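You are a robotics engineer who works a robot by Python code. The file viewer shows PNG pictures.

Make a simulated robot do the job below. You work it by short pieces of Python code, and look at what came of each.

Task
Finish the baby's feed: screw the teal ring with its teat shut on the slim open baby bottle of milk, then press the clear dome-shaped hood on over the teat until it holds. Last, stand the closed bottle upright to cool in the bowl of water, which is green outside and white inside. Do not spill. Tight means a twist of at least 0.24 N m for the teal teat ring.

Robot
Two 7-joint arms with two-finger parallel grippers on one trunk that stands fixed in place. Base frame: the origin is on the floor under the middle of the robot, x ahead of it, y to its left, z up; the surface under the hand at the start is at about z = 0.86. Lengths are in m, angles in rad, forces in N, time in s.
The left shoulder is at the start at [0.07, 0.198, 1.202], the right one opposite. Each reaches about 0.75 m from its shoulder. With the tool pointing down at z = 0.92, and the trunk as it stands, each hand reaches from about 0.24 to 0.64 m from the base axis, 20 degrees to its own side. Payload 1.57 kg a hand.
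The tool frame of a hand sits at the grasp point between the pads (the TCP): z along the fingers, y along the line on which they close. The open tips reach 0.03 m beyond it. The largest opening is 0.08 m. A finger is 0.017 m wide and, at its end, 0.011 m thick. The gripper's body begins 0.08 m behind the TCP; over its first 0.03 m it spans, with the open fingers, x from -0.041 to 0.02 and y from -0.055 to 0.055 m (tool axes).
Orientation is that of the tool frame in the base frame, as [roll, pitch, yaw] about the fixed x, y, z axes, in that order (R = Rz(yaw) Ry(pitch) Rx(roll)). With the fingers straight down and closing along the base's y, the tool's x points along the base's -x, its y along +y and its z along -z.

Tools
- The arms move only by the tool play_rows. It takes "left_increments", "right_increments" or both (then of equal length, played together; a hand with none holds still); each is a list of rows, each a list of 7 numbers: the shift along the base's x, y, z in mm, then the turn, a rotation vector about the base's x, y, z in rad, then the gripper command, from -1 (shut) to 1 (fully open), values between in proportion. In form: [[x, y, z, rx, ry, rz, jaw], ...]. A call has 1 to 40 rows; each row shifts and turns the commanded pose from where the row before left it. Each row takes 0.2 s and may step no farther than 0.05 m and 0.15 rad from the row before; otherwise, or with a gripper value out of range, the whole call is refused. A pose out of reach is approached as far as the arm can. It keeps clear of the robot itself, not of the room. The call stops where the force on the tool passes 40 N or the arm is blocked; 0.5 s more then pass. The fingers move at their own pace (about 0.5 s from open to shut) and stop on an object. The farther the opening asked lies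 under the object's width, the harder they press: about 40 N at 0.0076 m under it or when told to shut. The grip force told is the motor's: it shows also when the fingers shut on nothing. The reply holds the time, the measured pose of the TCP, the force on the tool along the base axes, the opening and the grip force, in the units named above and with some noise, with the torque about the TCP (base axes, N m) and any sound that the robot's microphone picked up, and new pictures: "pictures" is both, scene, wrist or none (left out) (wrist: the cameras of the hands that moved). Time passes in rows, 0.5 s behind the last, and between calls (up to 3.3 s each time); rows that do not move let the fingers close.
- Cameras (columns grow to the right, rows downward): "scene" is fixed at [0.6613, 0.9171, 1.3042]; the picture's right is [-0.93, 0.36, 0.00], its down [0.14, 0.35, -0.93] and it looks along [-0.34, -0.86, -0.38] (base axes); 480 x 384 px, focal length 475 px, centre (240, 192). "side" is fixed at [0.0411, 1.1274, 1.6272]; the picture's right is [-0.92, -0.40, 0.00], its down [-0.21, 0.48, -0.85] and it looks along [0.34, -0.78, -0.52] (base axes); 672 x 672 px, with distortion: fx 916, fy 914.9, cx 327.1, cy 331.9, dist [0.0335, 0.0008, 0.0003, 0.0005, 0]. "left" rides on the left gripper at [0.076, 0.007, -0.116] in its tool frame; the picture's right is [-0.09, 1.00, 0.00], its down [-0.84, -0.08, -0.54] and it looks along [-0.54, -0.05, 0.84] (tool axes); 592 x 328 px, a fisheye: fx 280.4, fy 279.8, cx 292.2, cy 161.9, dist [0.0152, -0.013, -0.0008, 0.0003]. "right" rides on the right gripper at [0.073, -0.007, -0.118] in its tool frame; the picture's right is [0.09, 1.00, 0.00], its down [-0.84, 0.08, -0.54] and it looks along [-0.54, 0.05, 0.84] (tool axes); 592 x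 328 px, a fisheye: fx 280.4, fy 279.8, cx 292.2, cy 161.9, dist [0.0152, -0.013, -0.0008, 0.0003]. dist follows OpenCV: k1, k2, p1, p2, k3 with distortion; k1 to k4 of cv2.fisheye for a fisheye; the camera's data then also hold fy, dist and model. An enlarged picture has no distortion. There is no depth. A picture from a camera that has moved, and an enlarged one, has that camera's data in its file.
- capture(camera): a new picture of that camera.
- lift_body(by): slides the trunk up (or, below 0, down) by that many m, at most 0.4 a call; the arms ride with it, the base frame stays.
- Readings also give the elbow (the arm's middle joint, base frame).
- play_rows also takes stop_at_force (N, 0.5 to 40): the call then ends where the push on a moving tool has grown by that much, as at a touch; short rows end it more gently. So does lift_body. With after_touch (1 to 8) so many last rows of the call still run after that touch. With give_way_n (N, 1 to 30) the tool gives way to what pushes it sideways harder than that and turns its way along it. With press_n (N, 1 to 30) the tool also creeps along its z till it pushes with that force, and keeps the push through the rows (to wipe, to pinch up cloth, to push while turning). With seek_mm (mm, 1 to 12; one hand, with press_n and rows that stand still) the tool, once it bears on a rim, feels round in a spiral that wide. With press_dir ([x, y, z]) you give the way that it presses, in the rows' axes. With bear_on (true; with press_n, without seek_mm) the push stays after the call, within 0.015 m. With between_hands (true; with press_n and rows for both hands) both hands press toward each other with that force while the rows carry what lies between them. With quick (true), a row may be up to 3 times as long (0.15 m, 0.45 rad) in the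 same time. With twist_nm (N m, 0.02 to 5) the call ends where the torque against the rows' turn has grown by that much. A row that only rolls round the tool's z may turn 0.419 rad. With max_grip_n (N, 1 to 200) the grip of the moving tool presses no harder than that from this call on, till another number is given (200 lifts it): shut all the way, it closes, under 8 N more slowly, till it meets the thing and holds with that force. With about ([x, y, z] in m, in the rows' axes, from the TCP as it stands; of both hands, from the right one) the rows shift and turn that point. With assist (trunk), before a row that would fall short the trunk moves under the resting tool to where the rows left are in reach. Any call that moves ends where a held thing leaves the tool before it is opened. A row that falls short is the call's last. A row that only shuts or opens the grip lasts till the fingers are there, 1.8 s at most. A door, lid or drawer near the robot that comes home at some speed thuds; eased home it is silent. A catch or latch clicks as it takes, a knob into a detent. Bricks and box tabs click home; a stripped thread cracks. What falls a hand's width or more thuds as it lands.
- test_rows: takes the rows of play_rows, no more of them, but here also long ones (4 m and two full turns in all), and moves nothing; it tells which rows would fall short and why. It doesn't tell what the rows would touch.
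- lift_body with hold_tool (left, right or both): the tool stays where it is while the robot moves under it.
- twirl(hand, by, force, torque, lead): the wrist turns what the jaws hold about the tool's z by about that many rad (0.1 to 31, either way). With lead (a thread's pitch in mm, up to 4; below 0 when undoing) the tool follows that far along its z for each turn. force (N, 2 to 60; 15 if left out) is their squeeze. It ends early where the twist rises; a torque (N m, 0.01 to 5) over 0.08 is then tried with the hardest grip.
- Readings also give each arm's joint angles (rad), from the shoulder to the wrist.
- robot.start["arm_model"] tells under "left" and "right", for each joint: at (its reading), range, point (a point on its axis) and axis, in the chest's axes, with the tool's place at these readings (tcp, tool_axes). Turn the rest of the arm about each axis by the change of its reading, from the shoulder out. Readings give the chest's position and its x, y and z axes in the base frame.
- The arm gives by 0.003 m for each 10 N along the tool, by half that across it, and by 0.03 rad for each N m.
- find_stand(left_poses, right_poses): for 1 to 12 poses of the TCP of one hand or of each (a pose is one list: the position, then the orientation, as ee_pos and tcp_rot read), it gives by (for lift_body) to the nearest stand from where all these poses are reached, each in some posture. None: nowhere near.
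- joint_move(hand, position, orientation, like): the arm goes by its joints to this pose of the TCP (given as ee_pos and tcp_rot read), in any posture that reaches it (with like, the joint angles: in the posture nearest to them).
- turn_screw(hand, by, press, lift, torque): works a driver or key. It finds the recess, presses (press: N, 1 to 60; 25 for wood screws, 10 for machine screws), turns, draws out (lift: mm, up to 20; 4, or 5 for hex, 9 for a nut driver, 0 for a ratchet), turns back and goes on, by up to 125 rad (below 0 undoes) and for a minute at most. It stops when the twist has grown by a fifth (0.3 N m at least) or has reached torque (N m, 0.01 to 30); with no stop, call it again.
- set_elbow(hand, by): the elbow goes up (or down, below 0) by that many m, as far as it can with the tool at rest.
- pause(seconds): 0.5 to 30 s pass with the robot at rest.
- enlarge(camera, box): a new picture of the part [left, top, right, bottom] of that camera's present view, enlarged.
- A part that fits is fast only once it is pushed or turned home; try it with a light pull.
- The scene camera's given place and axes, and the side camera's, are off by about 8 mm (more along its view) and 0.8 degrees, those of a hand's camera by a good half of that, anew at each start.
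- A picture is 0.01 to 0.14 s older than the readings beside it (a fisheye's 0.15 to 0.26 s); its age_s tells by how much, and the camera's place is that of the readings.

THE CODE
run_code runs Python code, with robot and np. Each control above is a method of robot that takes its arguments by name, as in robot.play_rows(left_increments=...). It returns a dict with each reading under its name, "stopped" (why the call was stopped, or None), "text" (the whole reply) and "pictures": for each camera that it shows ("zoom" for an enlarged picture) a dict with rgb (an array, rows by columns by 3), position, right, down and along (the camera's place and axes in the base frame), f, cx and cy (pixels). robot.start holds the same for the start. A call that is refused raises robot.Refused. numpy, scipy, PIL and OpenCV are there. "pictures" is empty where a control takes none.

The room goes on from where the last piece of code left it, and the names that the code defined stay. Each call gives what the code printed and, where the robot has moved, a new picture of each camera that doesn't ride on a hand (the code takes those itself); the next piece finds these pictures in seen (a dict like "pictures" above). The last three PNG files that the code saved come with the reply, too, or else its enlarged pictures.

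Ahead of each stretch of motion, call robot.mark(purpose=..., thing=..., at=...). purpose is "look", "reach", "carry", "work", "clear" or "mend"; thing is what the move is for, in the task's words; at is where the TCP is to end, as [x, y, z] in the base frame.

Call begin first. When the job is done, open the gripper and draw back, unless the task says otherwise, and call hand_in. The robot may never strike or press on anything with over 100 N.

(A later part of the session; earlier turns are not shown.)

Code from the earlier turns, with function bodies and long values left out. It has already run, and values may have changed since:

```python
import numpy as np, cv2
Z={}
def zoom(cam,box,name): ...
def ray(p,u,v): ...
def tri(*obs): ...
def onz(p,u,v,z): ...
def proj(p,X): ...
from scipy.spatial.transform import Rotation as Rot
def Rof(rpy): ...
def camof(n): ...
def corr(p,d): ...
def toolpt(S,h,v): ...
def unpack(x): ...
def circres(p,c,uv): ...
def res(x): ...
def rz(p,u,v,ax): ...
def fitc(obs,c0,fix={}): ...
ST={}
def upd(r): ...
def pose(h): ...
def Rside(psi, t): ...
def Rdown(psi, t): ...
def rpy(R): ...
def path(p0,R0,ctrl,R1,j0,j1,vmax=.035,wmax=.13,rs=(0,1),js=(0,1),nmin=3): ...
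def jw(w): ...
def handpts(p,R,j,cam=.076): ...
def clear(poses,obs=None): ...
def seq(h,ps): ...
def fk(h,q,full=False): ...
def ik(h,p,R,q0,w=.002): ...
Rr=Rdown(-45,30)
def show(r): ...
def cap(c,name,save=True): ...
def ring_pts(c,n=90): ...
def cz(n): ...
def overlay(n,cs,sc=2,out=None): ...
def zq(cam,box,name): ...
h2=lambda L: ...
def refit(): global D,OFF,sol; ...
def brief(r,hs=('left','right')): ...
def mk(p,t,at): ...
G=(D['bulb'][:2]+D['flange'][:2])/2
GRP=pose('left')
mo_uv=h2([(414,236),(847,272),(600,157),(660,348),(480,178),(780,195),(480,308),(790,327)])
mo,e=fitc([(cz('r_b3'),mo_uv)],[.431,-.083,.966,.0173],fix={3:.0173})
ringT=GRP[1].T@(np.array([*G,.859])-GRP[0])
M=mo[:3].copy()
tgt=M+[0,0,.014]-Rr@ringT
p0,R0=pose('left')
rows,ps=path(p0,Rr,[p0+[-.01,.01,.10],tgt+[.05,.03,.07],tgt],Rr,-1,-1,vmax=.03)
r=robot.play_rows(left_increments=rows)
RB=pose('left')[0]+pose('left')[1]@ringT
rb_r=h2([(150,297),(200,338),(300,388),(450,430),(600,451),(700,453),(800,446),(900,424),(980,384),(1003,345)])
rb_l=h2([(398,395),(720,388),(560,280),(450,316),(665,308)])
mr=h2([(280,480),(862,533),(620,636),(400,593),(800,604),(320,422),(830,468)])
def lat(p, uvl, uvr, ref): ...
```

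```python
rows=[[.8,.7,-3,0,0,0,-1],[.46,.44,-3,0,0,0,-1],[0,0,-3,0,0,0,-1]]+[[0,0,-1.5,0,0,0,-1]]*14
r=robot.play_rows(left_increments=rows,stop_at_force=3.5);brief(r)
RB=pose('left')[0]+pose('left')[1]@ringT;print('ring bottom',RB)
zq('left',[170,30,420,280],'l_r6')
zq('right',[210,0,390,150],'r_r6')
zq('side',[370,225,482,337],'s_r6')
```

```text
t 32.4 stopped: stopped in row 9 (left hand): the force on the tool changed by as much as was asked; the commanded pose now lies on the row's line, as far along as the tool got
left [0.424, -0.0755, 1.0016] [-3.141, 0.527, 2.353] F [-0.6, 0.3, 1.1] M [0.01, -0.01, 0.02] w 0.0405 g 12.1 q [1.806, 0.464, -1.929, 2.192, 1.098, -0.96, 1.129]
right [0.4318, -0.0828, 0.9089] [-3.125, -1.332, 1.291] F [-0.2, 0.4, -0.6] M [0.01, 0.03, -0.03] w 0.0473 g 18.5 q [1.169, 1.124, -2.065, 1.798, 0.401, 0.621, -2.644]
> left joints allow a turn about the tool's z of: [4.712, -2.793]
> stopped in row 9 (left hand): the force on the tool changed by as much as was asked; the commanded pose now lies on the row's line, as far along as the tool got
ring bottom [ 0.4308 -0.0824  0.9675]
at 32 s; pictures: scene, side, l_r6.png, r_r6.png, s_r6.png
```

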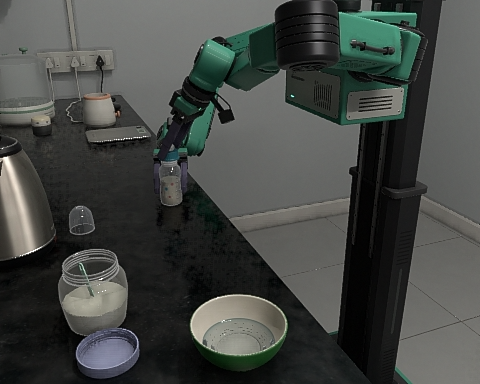

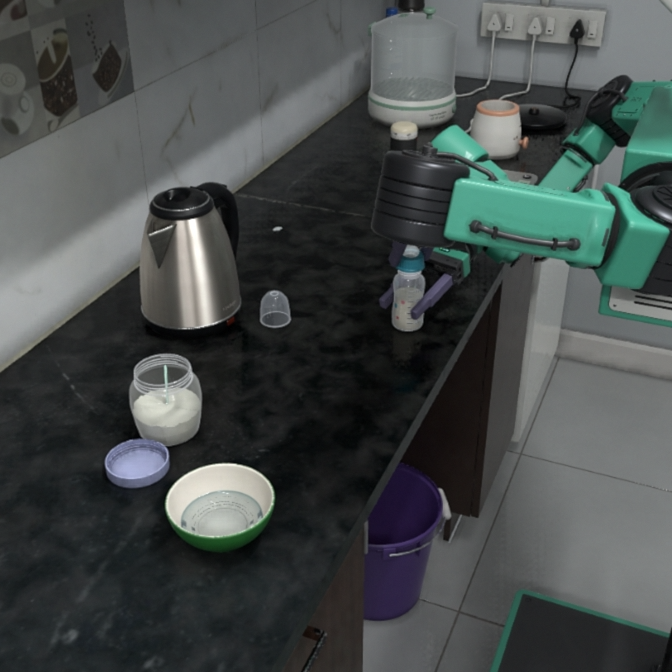

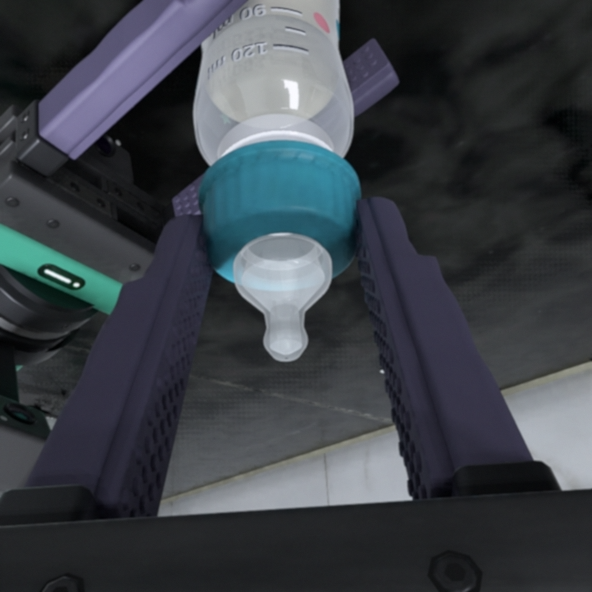

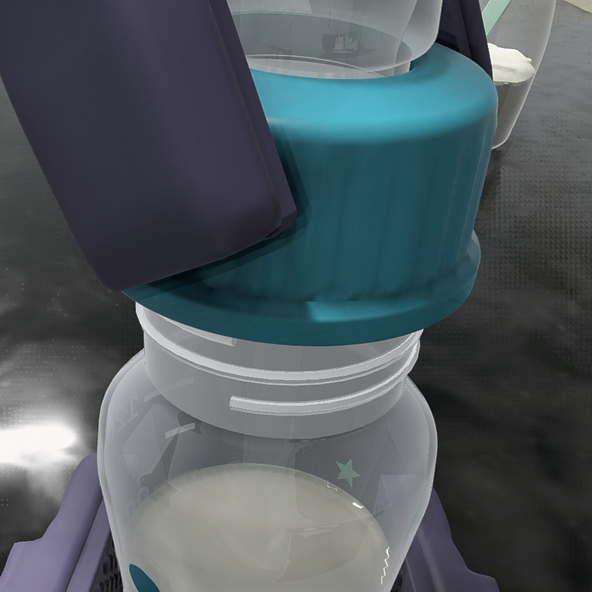

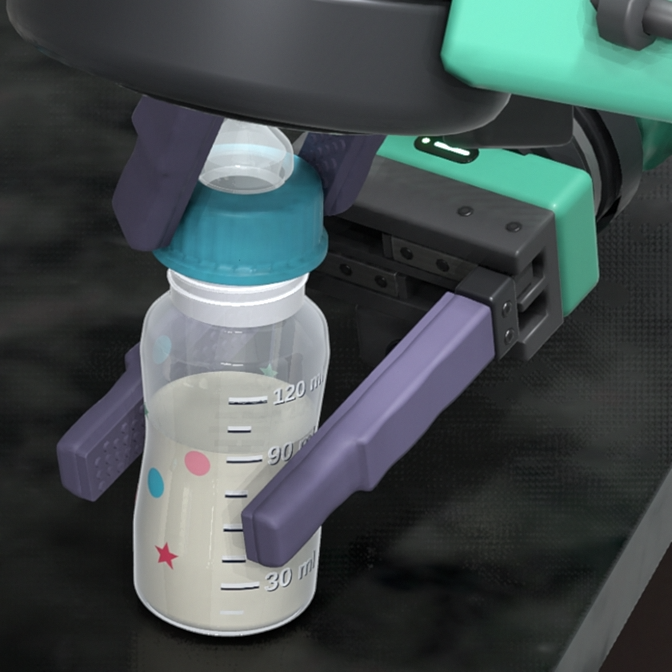

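```python
zq('scene',[140,125,204,189],'c_r6')
def edge_teal(n,cols,bottom=True,y0=0,y1=None):
    im=Z[n]['rgb'].astype(float);t=(im[...,1]+im[...,2])/2-im[...,0]
    m=(t>0.35*(im[...,1]+im[...,2])/2)&(im[...,2]>35)&(im[...,2]>im[...,1]*.95)
    out=[]
    for c in cols:
        idx=np.nonzero(m[y0:y1,c])[0]
        if len(idx)>8: out.append((c,y0+(idx.max()+.5 if bottom else idx.min()-.5)))
    return out
er=edge_teal('r_r6',range(130,470,15));print(er)
el=edge_teal('l_r6',range(205,356,10),False,100,260);print(el)
es=edge_teal('s_r6',range(165,325,10),True,200,300);print(es)
for n,e in(('r_r6',er),('l_r6',el),('s_r6',es)): print(n,fitc([(cz(n),e)],[*RB,.0229],fix={3:.0229}))
for nm,n,a,b in [('ring','l_r6',(199,197),(360,193)),('shoulder','l_r6',(193,120),(354,115))]: print(nm,lat(cz(n),a,b,M))
overlay('r_r6',[(*M[:2],.965,.0229),(*M,.0173),(*M[:2],.983,.0208)],out='ov')
overlay('c_r6',[],out='ov2')
```

```text
[(130, np.float64(572.5)), (145, np.float64(591.5)), (160, np.float64(313.5)), (175, np.float64(319.5)), (190, np.float64(325.5)), (205, np.float64(330.5)), (220, np.float64(333.5)), (235, np.float64(337.5)), (250, np.float64(340.5)), (265, np.float64(342.5)), (280, np.float64(343.5)), (295, np.float64(344.5)), (310, np.float64(345.5)), (325, np.float64(345.5)), (340, np.float64(344.5)), (355, np.float64(343.5)), (370, np.float64(341.5)), (385, np.float64(339.5)), (400, np.float64(335.5)), (415, np.float64(330.5)), (430, np.float64(325.5)), (445, np.float64(317.5)), (460, np.float64(304.5))]
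[(205, np.float64(169.5)), (215, np.float64(162.5)), (225, np.float64(155.5)), (235, np.float64(149.5)), (245, np.float64(145.5)), (255, np.float64(143.5)), (265, np.float64(141.5)), (275, np.float64(140.5)), (285, np.float64(140.5)), (295, np.float64(140.5)), (305, np.float64(142.5)), (315, np.float64(144.5)), (325, np.float64(148.5)), (335, np.float64(153.5)), (345, np.float64(158.5)), (355, np.float64(169.5))]
[(165, np.float64(266.5)), (175, np.float64(270.5)), (185, np.float64(275.5)), (195, np.float64(278.5)), (205, np.float64(281.5)), (215, np.float64(282.5)), (225, np.float64(284.5)), (235, np.float64(284.5)), (245, np.float64(285.5)), (255, np.float64(284.5)), (265, np.float64(283.5)), (275, np.float64(282.5)), (285, np.float64(280.5)), (295, np.float64(277.5)), (305, np.float64(272.5)), (315, np.float64(268.5))]
r_r6 (array([ 0.3907, -0.1534,  1.0064,  0.0229]), array([-128.2, -151.6,   94.6,   82.9,   71.2,   60.4,   51.4,   41.5,   32.6,   24.5,   17.3,   10.2,    3. ,   -3.3,   -8.6,  -14. ,  -18.6,
        -23.2,  -25.9,  -27.7,  -29.6,  -28.7,  -23.3]))
l_r6 (array([ 0.4285, -0.0795,  0.9694,  0.0229]), array([-0.9,  1. ,  0.8, -0.2, -0.5,  0.1, -0.1, -0.2,  0. , -0.5,  0.1, -0.2,  0.5,  0.7, -0.6,  0. ]))
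s_r6 (array([ 0.4216, -0.0543,  0.9821,  0.0229]), array([-0.5,  0.8,  0. ,  0.1, -0.4,  0.3, -0.5,  0.2, -0.6,  0.1,  0.3, -0.1, -0.2, -0.1,  0.9, -0.5]))
ring (array([0.7511, 0.6602]), 0.0013333005204112295, np.float64(0.02269776892668969))
shoulder (array([0.7541, 0.6567]), 0.0007359488848703765, np.float64(0.024559073338619324))
at 32 s; pictures: c_r6.png, ov.png, ov2.png
```

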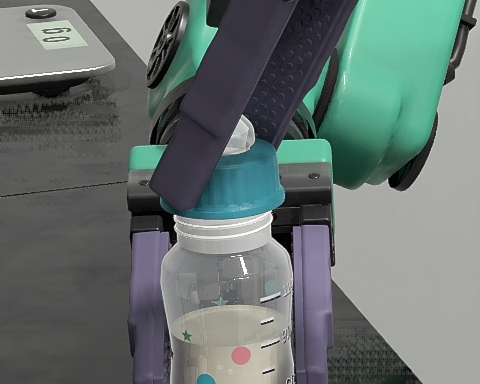

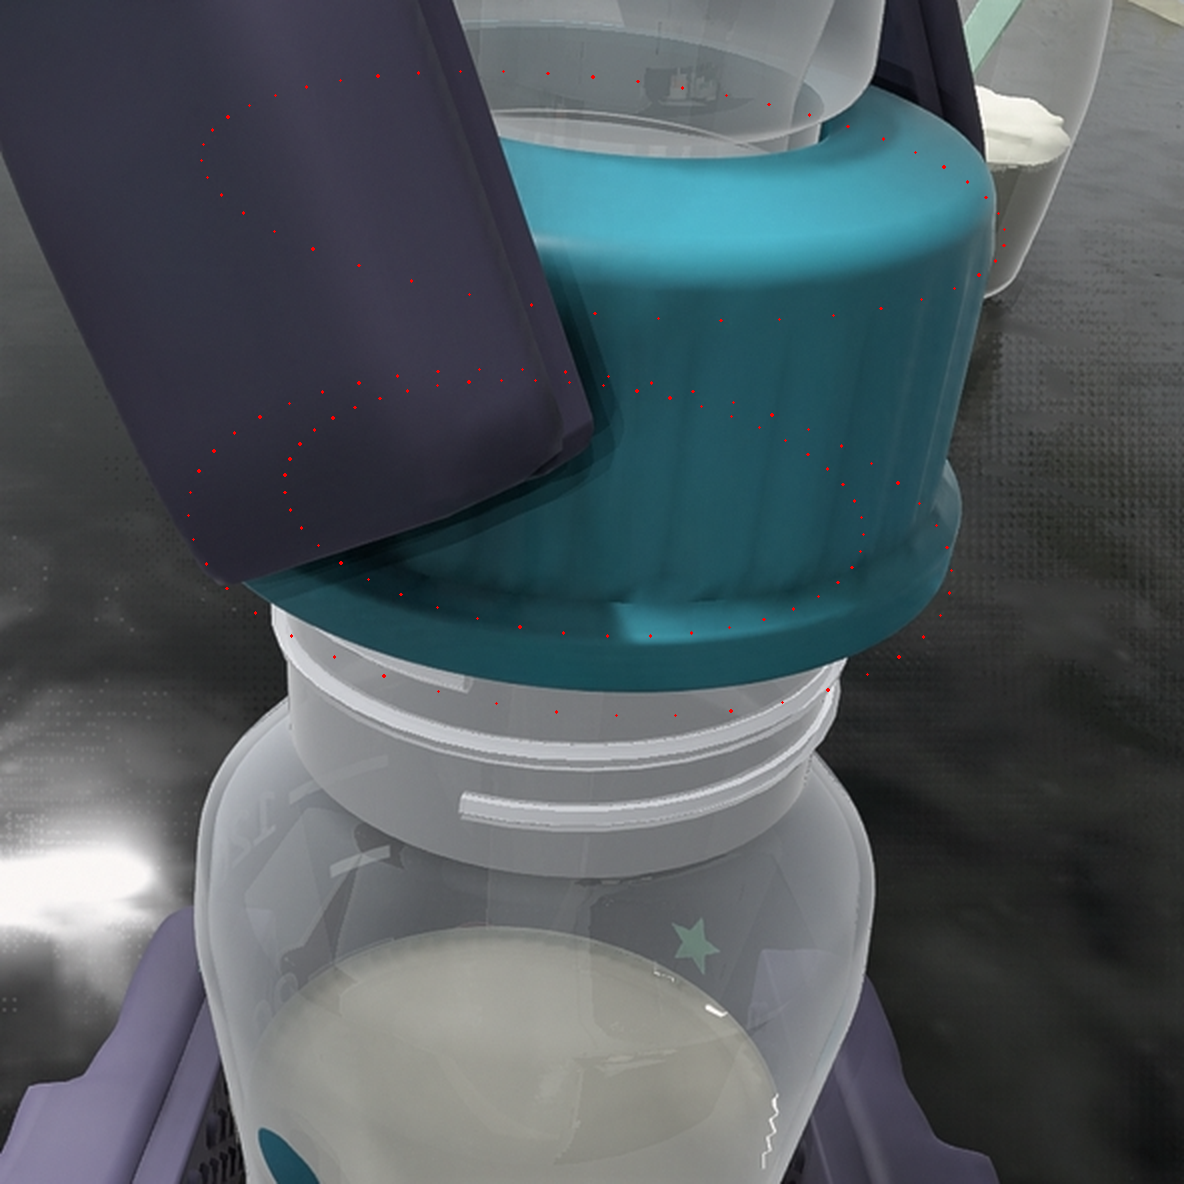

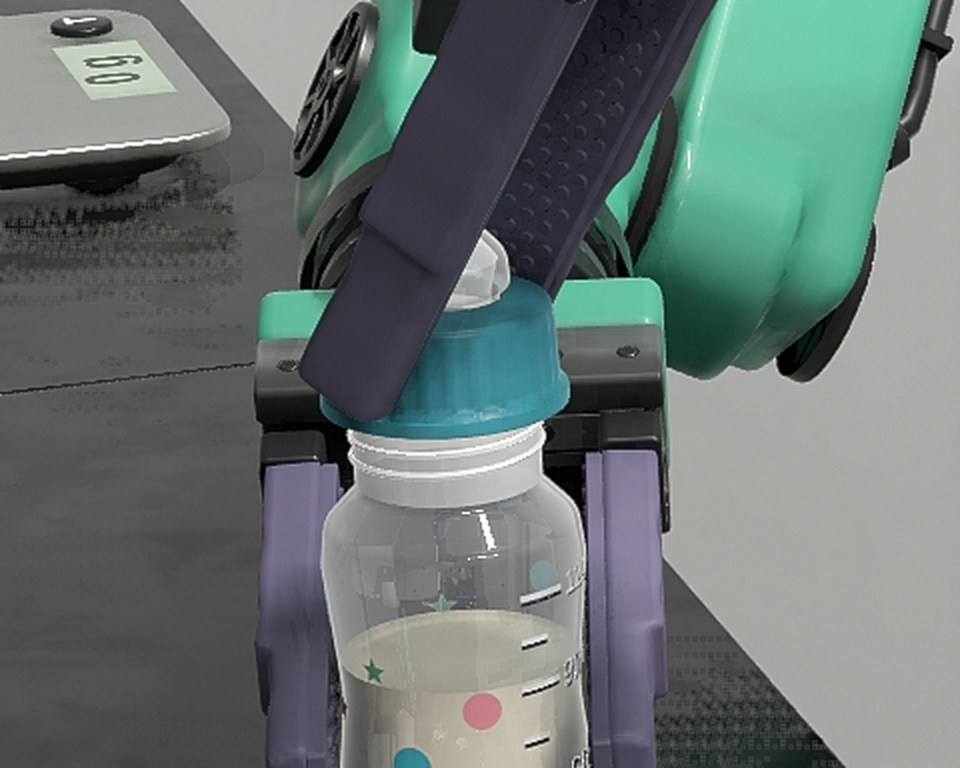

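```python
def tiltcirc(c,r,tx,ty,h=0,n=720):
    Rt=Rot.from_rotvec([tx,ty,0]).as_matrix();t=np.linspace(0,2*np.pi,n+1)
    return np.array(c)+np.stack([r*np.cos(t),r*np.sin(t),h+0*t],1)@Rt.T
def cres(p,X,uv):
    P=proj(p,X);out=[]
    for q in uv:
        i=np.argmin(((P[:-1]-q)**2).sum(1));t=P[i+1]-P[i-1 if i else -2];t/=np.linalg.norm(t)
        out.append((q[0]-P[i,0])*t[1]-(q[1]-P[i,1])*t[0])
    return np.array(out)
zq('right',[230,40,370,130],'r_r7')
Mr,e=fitc([(cz('r_r5'),mr)],[*M,.0173],fix={3:.0173})
for rr in (.0226,.0229,.0232):
    print(rr,fitc([(cz('r_r6'),er[2:]+[(130,296),(145,306)])],[*RB,rr],fix={3:rr})[0][:3]-Mr[:3], fitc([(cz('r_r5'),rb_r)],[*RB,rr],fix={3:rr})[0][:3]-Mr[:3])
print('side',lat(cz('s_r6'),(153,240),(328,244),M),lat(cz('s_r6'),(167,278),(309,281),M))
print('scene',lat(cz('c_r6'),(160,202),(285,198),M),lat(cz('c_r6'),(174,219),(273,215),M))
print(robot.pause(seconds=1)['text'])
```

```text
0.0226 [ 0.0002  0.0014 -0.001 ] [-0.0544 -0.1777  0.0676]
0.0229 [ 0.0006  0.0027 -0.0015] [-0.0547 -0.1789  0.0679]
0.0232 [ 0.001   0.0039 -0.0021] [-0.0551 -0.1801  0.0683]
side (array([0.9519, 0.3063]), 0.00010239137997302151, np.float64(0.0224622793721776)) (array([0.9519, 0.3064]), 0.00031048156786417835, np.float64(0.018300003718104477))
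scene (array([ 0.9755, -0.22  ]), -0.00010282269486033923, np.float64(0.022921067657744622)) (array([ 0.9755, -0.2199]), -3.931974675470785e-05, np.float64(0.018207945949157853))
t: 33.4
left_ee_pos: [0.424, -0.0754, 1.0018]
left_tcp_rot: [-3.141, 0.527, 2.353]
left_ft_force: [0.9, 1.0, -0.2]
left_mean force: [0.02, -0.04, -0.19]
left_moment: [-0.03, 0.03, 0.01]
left_gripper_width: 0.0405
left_gripper_force: 12.2
left_joint angles: [1.808, 0.464, -1.929, 2.192, 1.098, -0.96, 1.131]
left_elbow: [0.2977, 0.2883, 1.2481]
right_ee_pos: [0.4318, -0.0829, 0.9089]
right_tcp_rot: [-3.127, -1.332, 1.291]
right_ft_force: [0.4, -0.2, -0.7]
right_mean force: [-0.03, -0.12, -0.87]
right_moment: [0.03, -0.03, -0.02]
right_gripper_width: 0.0473
right_gripper_force: 18.3
right_joint angles: [1.169, 1.124, -2.065, 1.798, 0.401, 0.621, -2.644]
right_elbow: [0.1853, -0.4112, 1.1394]
trunk travel left (down, up): [-0.776, 0.164]
chest position: [0.0025, -0.0005, 1.2015]
chest axes: [[1.0, 0.0, -0.0025], [0.0, 1.0, 0.0008], [0.0025, -0.0008, 1.0]]
at 33 s; pictures: scene, side, r_r7.png
```

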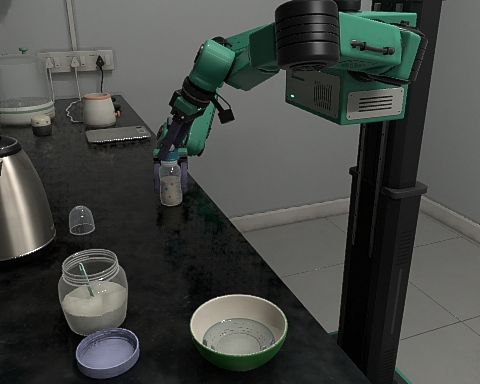

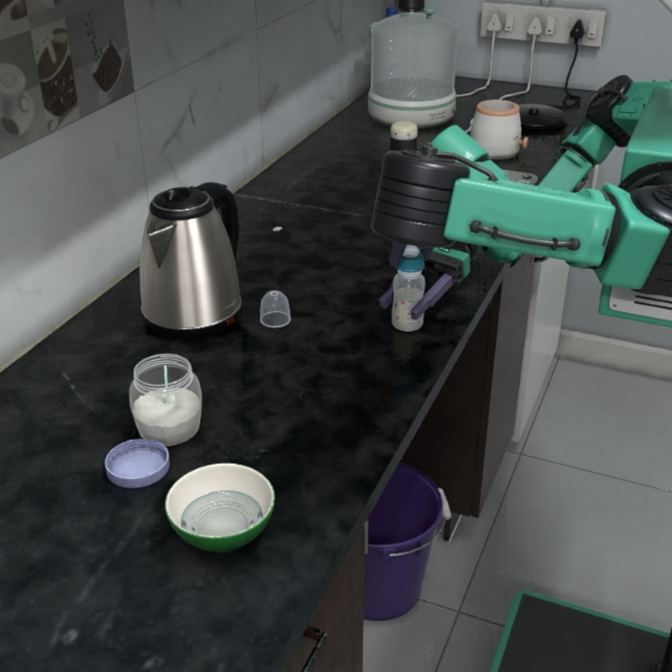

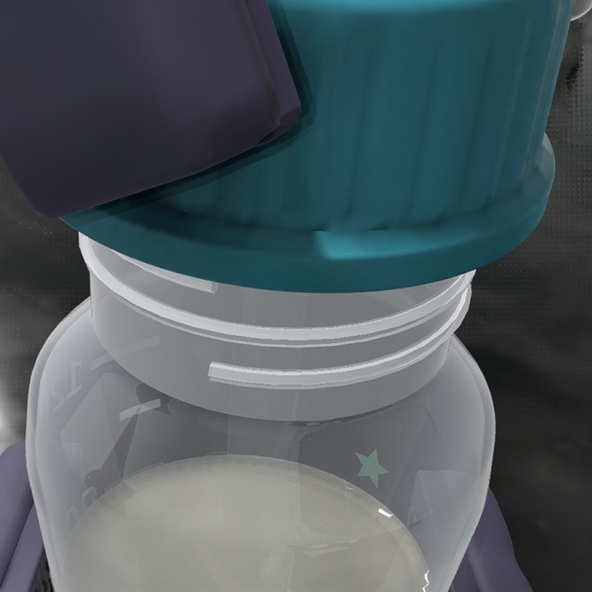

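```python
mk('work','teal teat ring',pose('left')[0]+[0,-.001,-.004])
r=robot.play_rows(left_increments=[[0,-1.0,0,0,0,0,-1]]+[[0,0,0,0,0,0,-1]]*6,press_n=4,press_dir=[0,0,-1]);brief(r);print(r.get('left_mean force'),r.get('right_mean force'))
RB=pose('left')[0]+pose('left')[1]@ringT;print('ring bottom',RB)
zq('left',[170,30,420,280],'l_r8')
zq('right',[210,0,390,150],'r_r8')
zq('side',[370,225,482,337],'s_r8')
```

```text
t 35.2 stopped: None
left [0.4236, -0.0761, 0.9904] [-3.14, 0.525, 2.353] F [-1.1, -0.9, 1.3] M [-0.15, 0.09, 0.01] w 0.0405 g 11.9 q [1.78, 0.456, -1.946, 2.18, 1.061, -0.949, 1.14]
right [0.4319, -0.0828, 0.9089] [-3.13, -1.331, 1.293] F [1.8, 1.0, -1.6] M [-0.01, 0.01, 0.01] w 0.0473 g 18.8 q [1.169, 1.122, -2.065, 1.796, 0.403, 0.623, -2.646]
> left joints allow a turn about the tool's z of: [4.712, -2.793]
[-0.17, -0.17, 0.12] [0.38, 0.55, -0.5]
ring bottom [ 0.4304 -0.083   0.9563]
at 35 s; pictures: scene, side, l_r8.png, r_r8.png, s_r8.png
```

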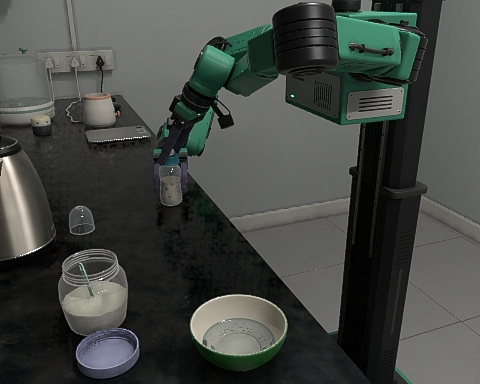

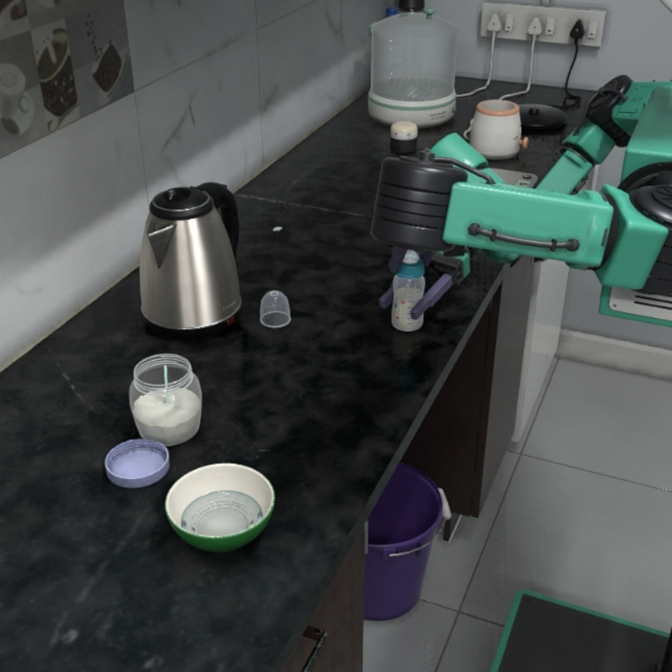

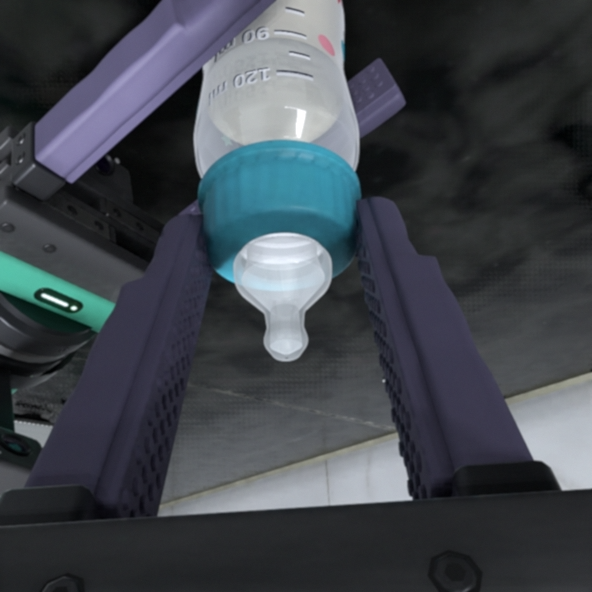

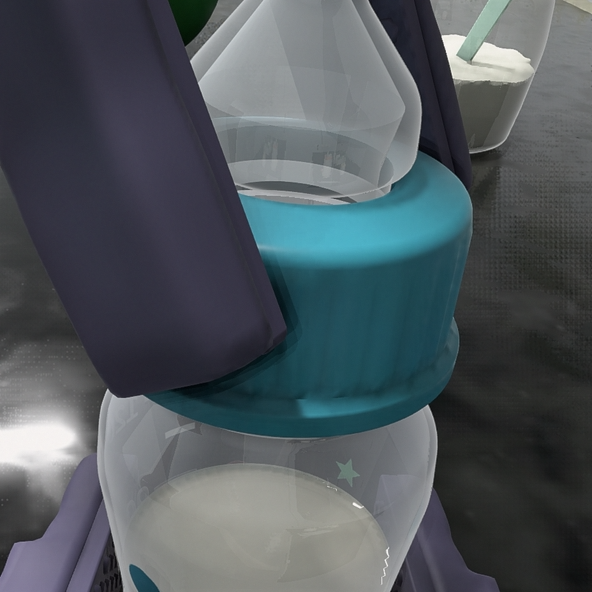

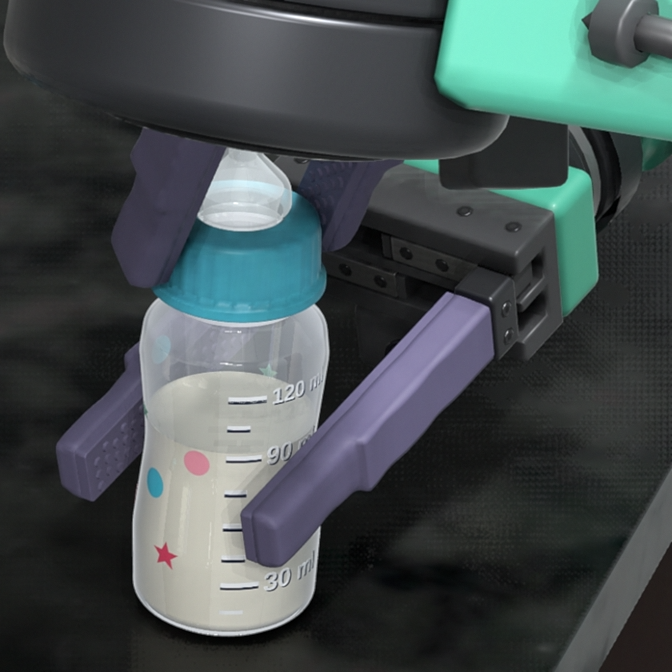

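```python
p0,R0=pose('left');c=p0+R0@ringT
rows=[];off=p0-c
for a in [.05,.09]+[.12]*8+[.09,.05]:
    o2=Rot.from_rotvec([0,0,-a]).apply(off);d=(o2-off)*1000;off=o2
    rows.append([float(d[0]),float(d[1]),0,0,0,-a,-1])
print(robot.test_rows(left_increments=rows)['text'])
q=np.array(ST['left_joint angles'])
for ps_ in(-65,-90,-116):
    R=Rdown(ps_,30);q,e=ik('left',c-R@ringT,R,q);print(q.round(2),e)
mk('work','teal teat ring',c+off)
r=robot.play_rows(left_increments=rows,press_n=3,press_dir=[0,0,-1],twist_nm=.2);brief(r)
RB=pose('left')[0]+pose('left')[1]@ringT;print('ring bottom',RB)
zq('left',[170,30,420,280],'l_r9')
zq('right',[210,0,390,150],'r_r9')
zq('side',[370,225,482,337],'s_r9')
```

```text
every row is in reach
[ 1.77  0.51 -1.91  2.11  1.31 -0.81  0.58] 3.766057971355511e-05
[ 1.65  0.51 -1.73  1.92  1.7  -0.92 -0.2 ] 5.295845039974714e-05
[ 1.55  0.38 -1.57  1.62  1.94 -1.2  -0.86] 4.277384566278629e-05
t 38.4 stopped: None
left [0.4352, -0.0743, 0.9893] [-3.141, 0.529, 1.11] F [-0.6, -0.4, 2.1] M [0.04, 0.13, 0.05] w 0.0405 g 12.3 q [1.604, 0.377, -1.634, 1.625, 1.998, -1.155, -0.88]
right [0.4318, -0.0828, 0.9089] [-3.135, -1.329, 1.299] F [0.2, 0.8, -0.5] M [-0.06, -0.04, -0.05] w 0.0473 g 19.2 q [1.169, 1.126, -2.063, 1.799, 0.401, 0.616, -2.648]
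> left joints allow a turn about the tool's z of: [2.094, -4.363]
ring bottom [ 0.4308 -0.0831  0.9552]
at 38 s; pictures: scene, side, l_r9.png, r_r9.png, s_r9.png
```

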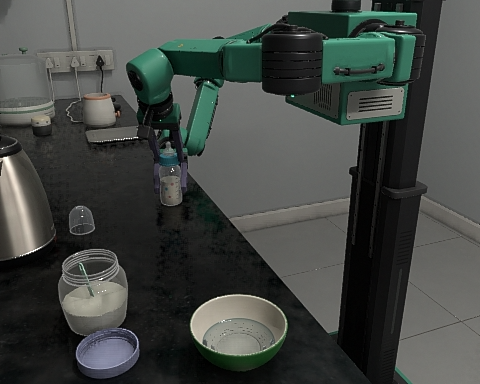

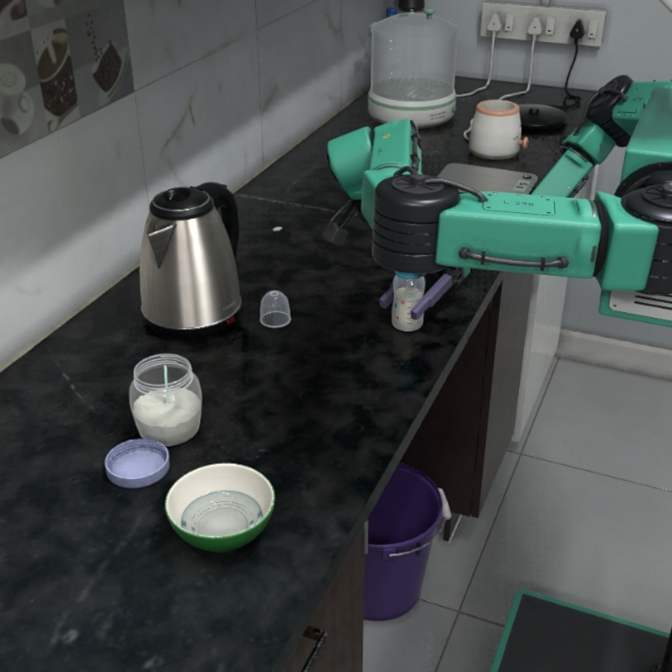

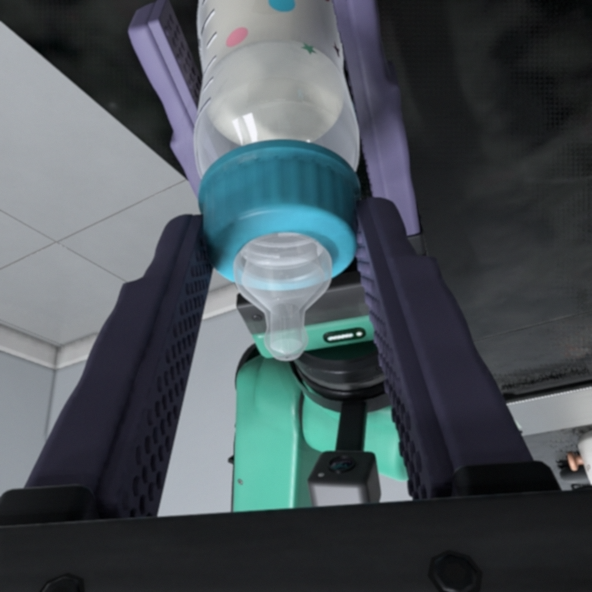

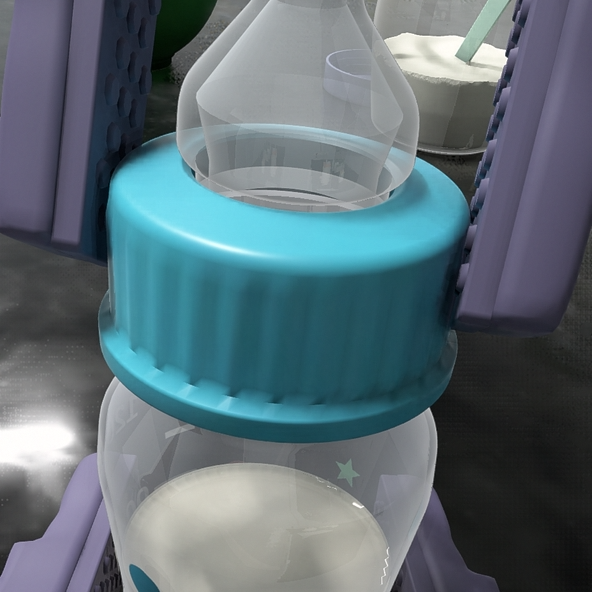

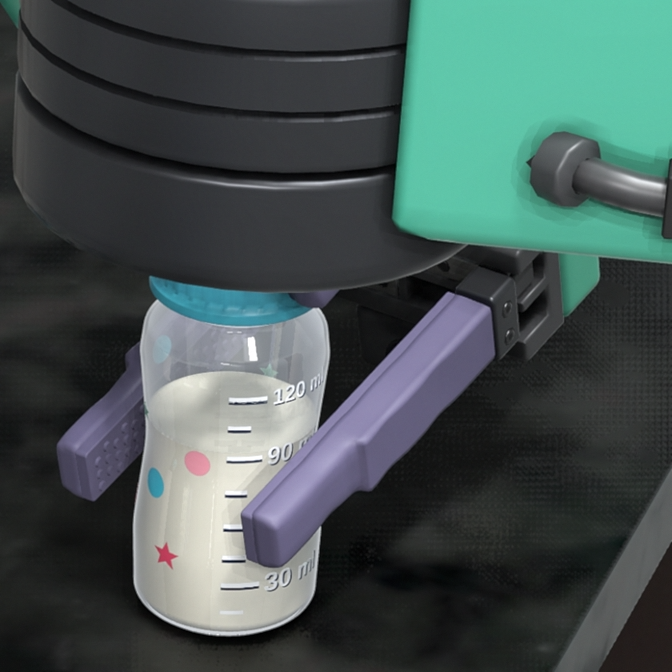

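```python
AX=np.array([.4305,-.0833])
psi0=-45-np.degrees(1.24)
p0,_=pose('left');Rc=Rdown(psi0,30)
pv=np.array([*AX,.9885])
rows=[[0,0,0,0,0,0,jw(.058)]]
n=6;pp,Rp=p0,Rc;psi=psi0
for i,s in enumerate([.08,.27,.47,.67,.86,1.]):
    psi=psi0+35*s;R=Rdown(psi,30*(1-s));p=p0+(pv-p0)*s
    rows.append([*map(float,(p-pp)*1000),*map(float,Rot.from_matrix(R@Rp.T).as_rotvec()),jw(.058)]);pp,Rp=p,R
tot=np.radians(68-psi);w=np.array([.5,.8,1,1,1,1,1,.8,.45]);w=w/w.sum()*tot
print(w)
for a in w: rows.append([0,0,0,0,0,float(a),jw(.058)])
print(robot.test_rows(left_increments=rows)['text'])
mk('work','teal teat ring',pv)
r=robot.play_rows(left_increments=rows);brief(r)
zq('left',[170,30,420,280],'l_r10')
zq('right',[190,0,410,170],'r_r10')
zq('scene',[140,125,204,189],'c_r10')
```

```text
[0.1723 0.2756 0.3446 0.3446 0.3446 0.3446 0.3446 0.2756 0.155 ]
every row is in reach
Traceback (most recent call last):
  File "code32", line 16, in <module>
    r=robot.play_rows(left_increments=rows);brief(r)
Refused: row 3 steps farther than a row can; nothing moved
at 38 s; pictures: scene, side
```

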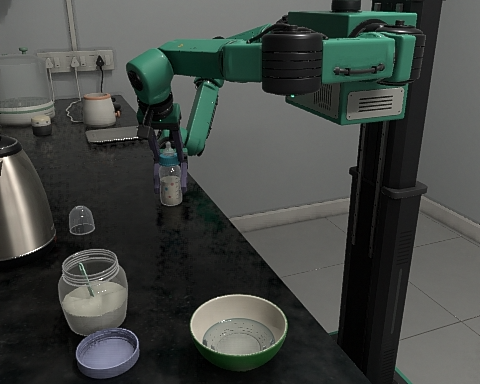

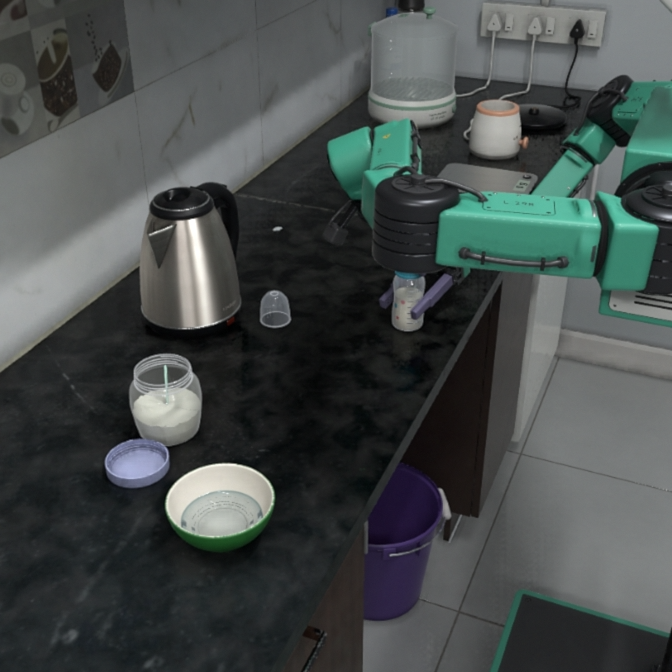

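```python
rows=[[0,0,0,0,0,0,jw(.058)]]
pp,Rp=p0,Rc
for i,s in enumerate([.08,.23,.39,.55,.71,.86,1.]):
    psi=psi0+40*s;R=Rdown(psi,30*(1-s));p=p0+(pv-p0)*s
    rows.append([*map(float,(p-pp)*1000),*map(float,Rot.from_matrix(R@Rp.T).as_rotvec()),jw(.058)]);pp,Rp=p,R
print([round(np.linalg.norm(x[3:6]),3) for x in rows])
tot=np.radians(68-psi);w=np.array([.55,.8,1,1,1,1,1,.8,.45]);w=w/w.sum()*tot
mk('work','teal teat ring',pv)
try:
    r=robot.play_rows(left_increments=rows+[[0,0,0,0,0,float(a),jw(.058)] for a in w])
except robot.Refused as e:
    print(e);n=int(np.ceil(tot/.145))
    r=robot.play_rows(left_increments=rows+[[0,0,0,0,0,float(tot/n),jw(.058)]]*n)
brief(r)
zq('left',[170,30,420,280],'l_r10')
zq('right',[190,0,410,170],'r_r10')
zq('scene',[140,125,204,189],'c_r10')
```

```text
[np.float64(0.0), np.float64(0.07), np.float64(0.131), np.float64(0.14), np.float64(0.14), np.float64(0.14), np.float64(0.131), np.float64(0.122)]
t 42.5 stopped: None
left [0.4305, -0.0853, 0.9891] [3.141, 0.005, -1.956] F [-0.3, 0.1, -0.1] M [-0.01, 0.01, 0.0] w 0.0584 g 0.1 q [2.082, -0.075, -2.068, 1.552, 2.15, -1.119, 2.543]
right [0.4318, -0.0831, 0.9089] [-3.129, -1.331, 1.295] F [0.0, 0.6, -0.4] M [-0.02, -0.03, 0.01] w 0.0473 g 19.2 q [1.171, 1.126, -2.065, 1.799, 0.4, 0.62, -2.644]
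> left joints allow a turn about the tool's z of: [5.585, -0.524]
at 42 s; pictures: scene, side, l_r10.png, r_r10.png, c_r10.png
```

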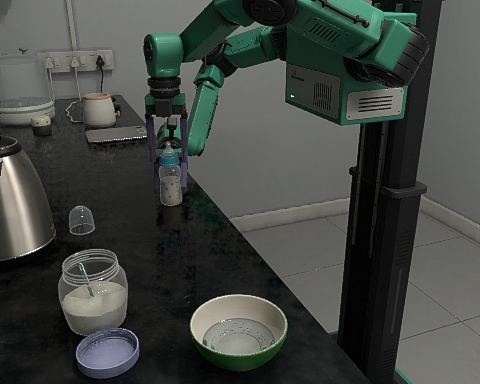

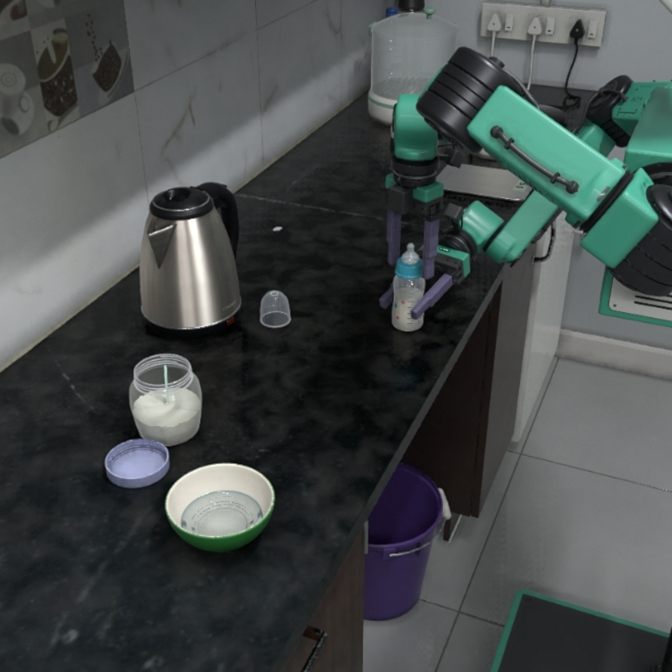

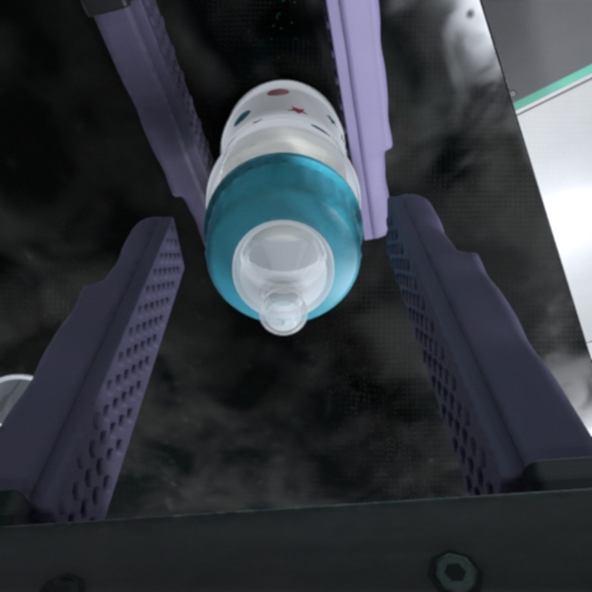

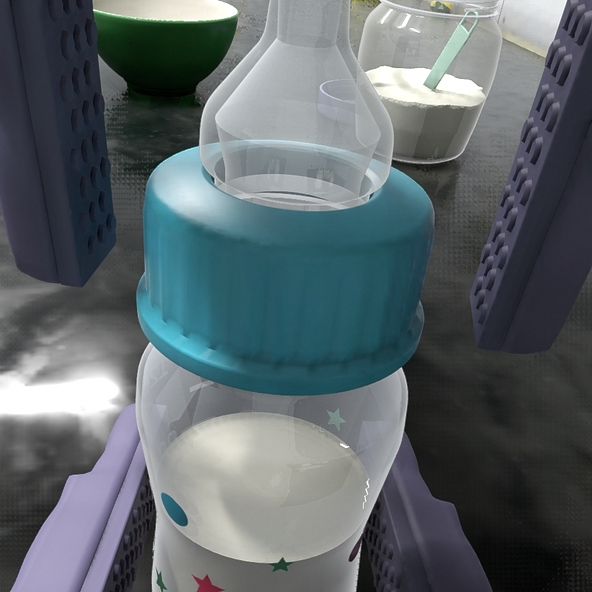

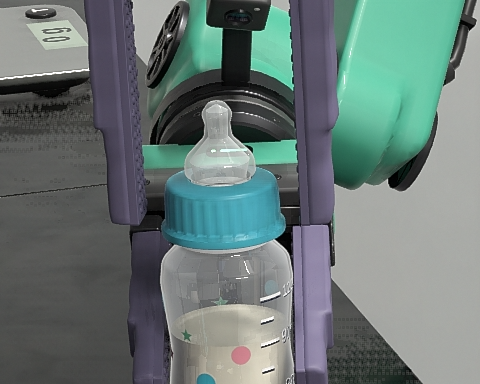

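```python
el=edge_teal('l_r10',range(212,358,8),False,120,330)
pL,RL=pose('left')
for rr in(.0226,.0229):
    f_,e=fitc([(cz('l_r10'),el)],[*AX,.954,rr],fix={3:rr,2:.9545});print(f_,e,RL.T@(f_[:3]-pL))
for z in(.998,.999,1.0): print('bulb',onz(cz('l_r10'),283,312,z))
er=edge_teal('r_r10',range(160,420,12),True,250,420);print(fitc([(cz('r_r10'),er)],[*AX,.954,.0226],fix={3:.0226}))
p=cz('r_r10')
for sx in(-1,1):
    for sy in(-1,1): print(sx,sy,proj(p,pL+RL@np.array([sx*.0082,sy*.0292,.0305])))
print(robot.pause(seconds=.5)['left_ee_pos'])
```

```text
[ 0.4304 -0.085   0.9545  0.0226] [  4.1   4.4   4.3 -36.1   3.7   3.3   3.8   3.4   3.2   2.3   2.5   1.9   1.5   1.2   0.8   0.2  -0.2  -0.4  -1.3] [-0.0001  0.0002  0.0346]
[ 0.4306 -0.0847  0.9545  0.0229] [  4.6   4.7   4.5 -36.1   3.7   3.2   3.7   3.3   3.1   2.1   2.3   1.8   1.4   1.1   0.8   0.3   0.    0.   -0.7] [-0.0005  0.0001  0.0346]
bulb [ 0.43   -0.0835  0.998 ]
bulb [ 0.4297 -0.0841  0.999 ]
bulb [ 0.4294 -0.0846  1.    ]
(array([ 0.4296, -0.0827,  0.9541,  0.0226]), array([ 0.2,  0.4, -0.3, -0.3,  0.5, -0.3,  0.1, -0.2,  0. , -0.3, -0.3,  0.3,  0.4, -0.2, -0.3, -0.1, -0.5,  0.1,  0.6,  0.7,  0.5, -0.8]))
-1 -1 [[476.4513 293.8007]]
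-1 1 [[124.1477 243.5074]]
1 -1 [[485.7277 348.369 ]]
1 1 [[ 90.5151 290.5798]]
[0.4307, -0.0851, 0.9892]
at 43 s; pictures: scene, side
```

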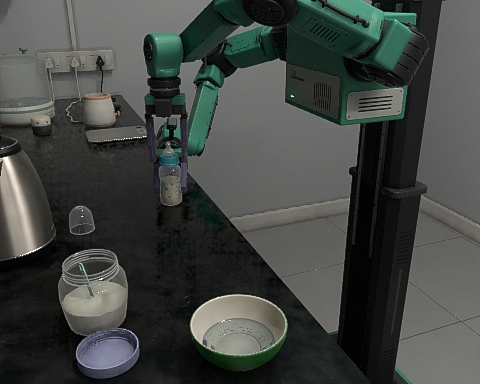

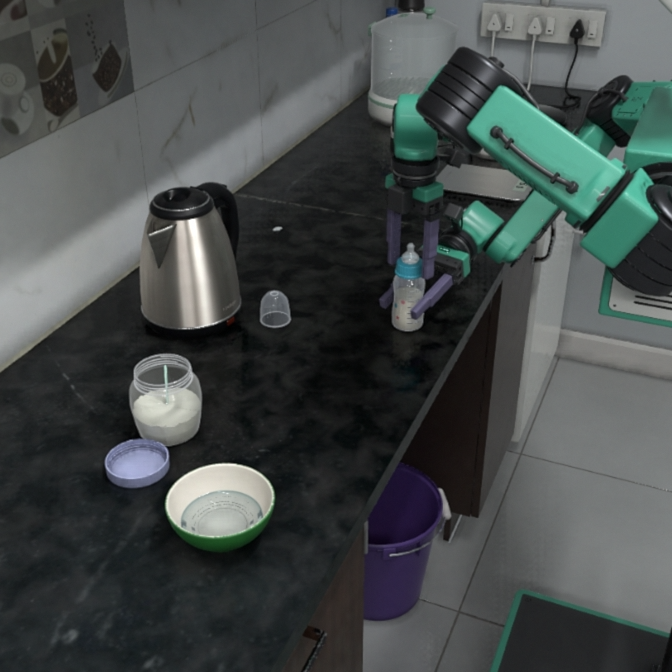

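```python
r=robot.play_rows(left_increments=[[0,1.0,0,0,0,0,jw(.05)],[0,0,0,0,0,0,-1]],max_grip_n=18);brief(r)
if r['left_gripper_force']<8:
    r=robot.play_rows(left_increments=[[0,0,0,0,0,0,-1]],max_grip_n=18);brief(r,['left'])
z0=r['left_ee_pos'][2]
rows=[[0,0,0,0,0,-a,-1] for a in [.1]+[.2]*25+[.1]]
r=robot.play_rows(left_increments=rows,press_n=3,twist_nm=.2);brief(r)
print('sank',z0-r['left_ee_pos'][2])
zq('left',[170,30,420,280],'l_r11')
zq('right',[190,0,410,170],'r_r11')
zq('scene',[140,125,204,189],'c_r11')
```

```text
t 44.6 stopped: None
left [0.4304, -0.0827, 0.9903] [3.141, 0.001, -1.959] F [0.9, -0.6, 2.3] M [0.02, -0.09, -0.01] w 0.0406 g 15.3 q [2.082, -0.063, -2.066, 1.562, 2.149, -1.115, 2.539]
right [0.431, -0.082, 0.91] [-3.134, -1.329, 1.296] F [-0.8, -0.6, -0.9] M [-0.01, -0.04, -0.02] w 0.0473 g 18.9 q [1.169, 1.126, -2.065, 1.801, 0.401, 0.618, -2.646]
> left joints allow a turn about the tool's z of: [5.585, -0.524]
t 50.4 stopped: stopped in row 27 (left hand): the torque grew by the amount asked; the commanded pose is now the measured one
left [0.4311, -0.0828, 0.9862] [3.138, 0.001, -0.542] F [1.1, -0.2, -0.2] M [-0.11, -0.06, -0.33] w 0.0404 g 15.4 q [1.623, 0.101, -1.634, 1.6, 1.62, -1.51, -2.187]
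right [0.4313, -0.082, 0.91] [-3.124, -1.333, 1.295] F [-0.7, -0.7, -0.2] M [0.06, -0.02, 0.34] w 0.047 g 18.5 q [1.171, 1.122, -2.066, 1.794, 0.396, 0.628, -2.641]
> left joints allow a turn about the tool's z of: [0.698, -5.236]
> stopped in row 27 (left hand): the torque grew by the amount asked; the commanded pose is now the measured one
sank 0.0040999999999999925
at 50 s; pictures: scene, side, l_r11.png, r_r11.png, c_r11.png
```

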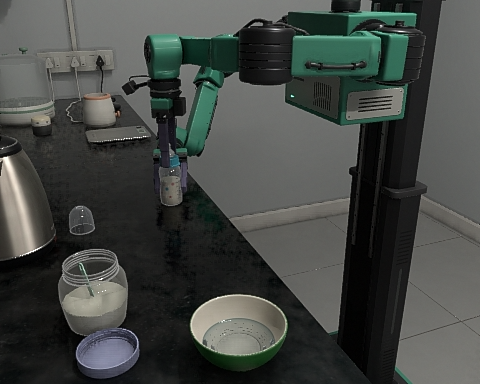

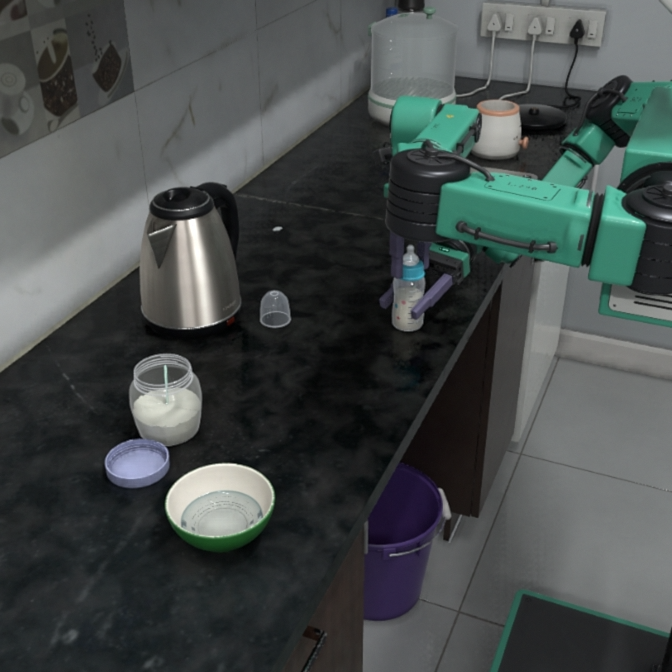

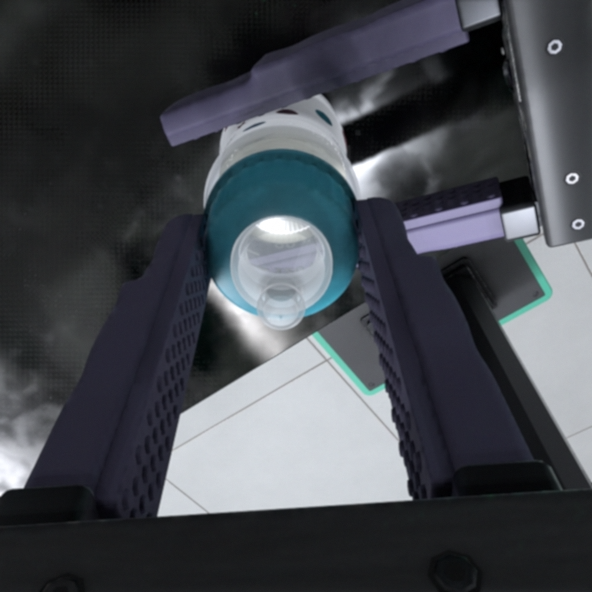

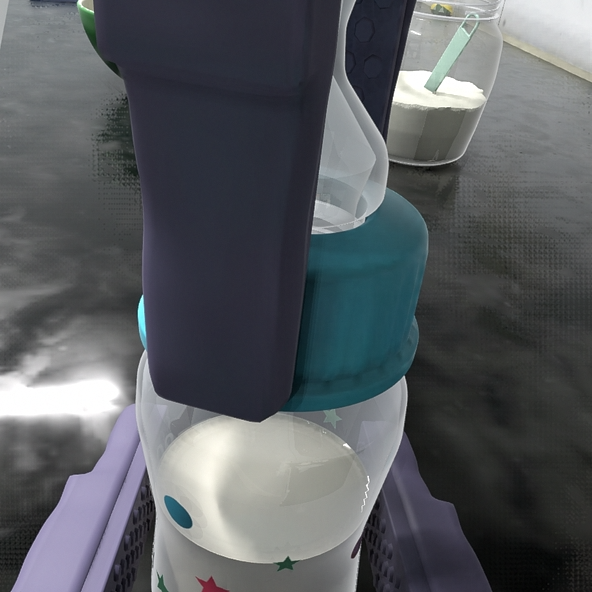

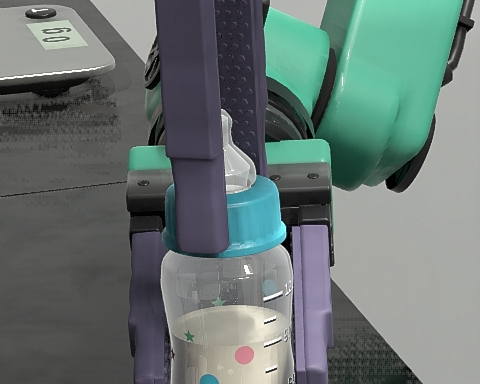

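```python
y0=ST['left_tcp_rot'][2]
rows=[[0,0,0,0,0,-.025,-1]]*18
r=robot.play_rows(left_increments=rows,twist_nm=.66);brief(r);print('turned',y0-r['left_tcp_rot'][2])
zq('right',[190,0,410,170],'r_r12')
zq('scene',[140,125,204,189],'c_r12')
```

```text
t 55.8 stopped: None
left [0.431, -0.0827, 0.9862] [-3.137, 0.0, -0.964] F [0.6, 0.9, 0.5] M [0.0, 0.05, 0.46] w 0.0411 g 17.9 q [1.635, 0.099, -1.639, 1.602, 1.627, -1.506, -2.608]
right [0.4309, -0.0826, 0.9094] [-3.123, -1.336, 1.277] F [-0.2, -0.9, -0.2] M [0.06, -0.03, -0.47] w 0.047 g 20.1 q [1.162, 1.136, -2.054, 1.813, 0.408, 0.611, -2.649]
> left joints allow a turn about the tool's z of: [0.349, -5.585]
turned 0.42199999999999993
at 56 s; pictures: scene, side, r_r12.png, c_r12.png
```

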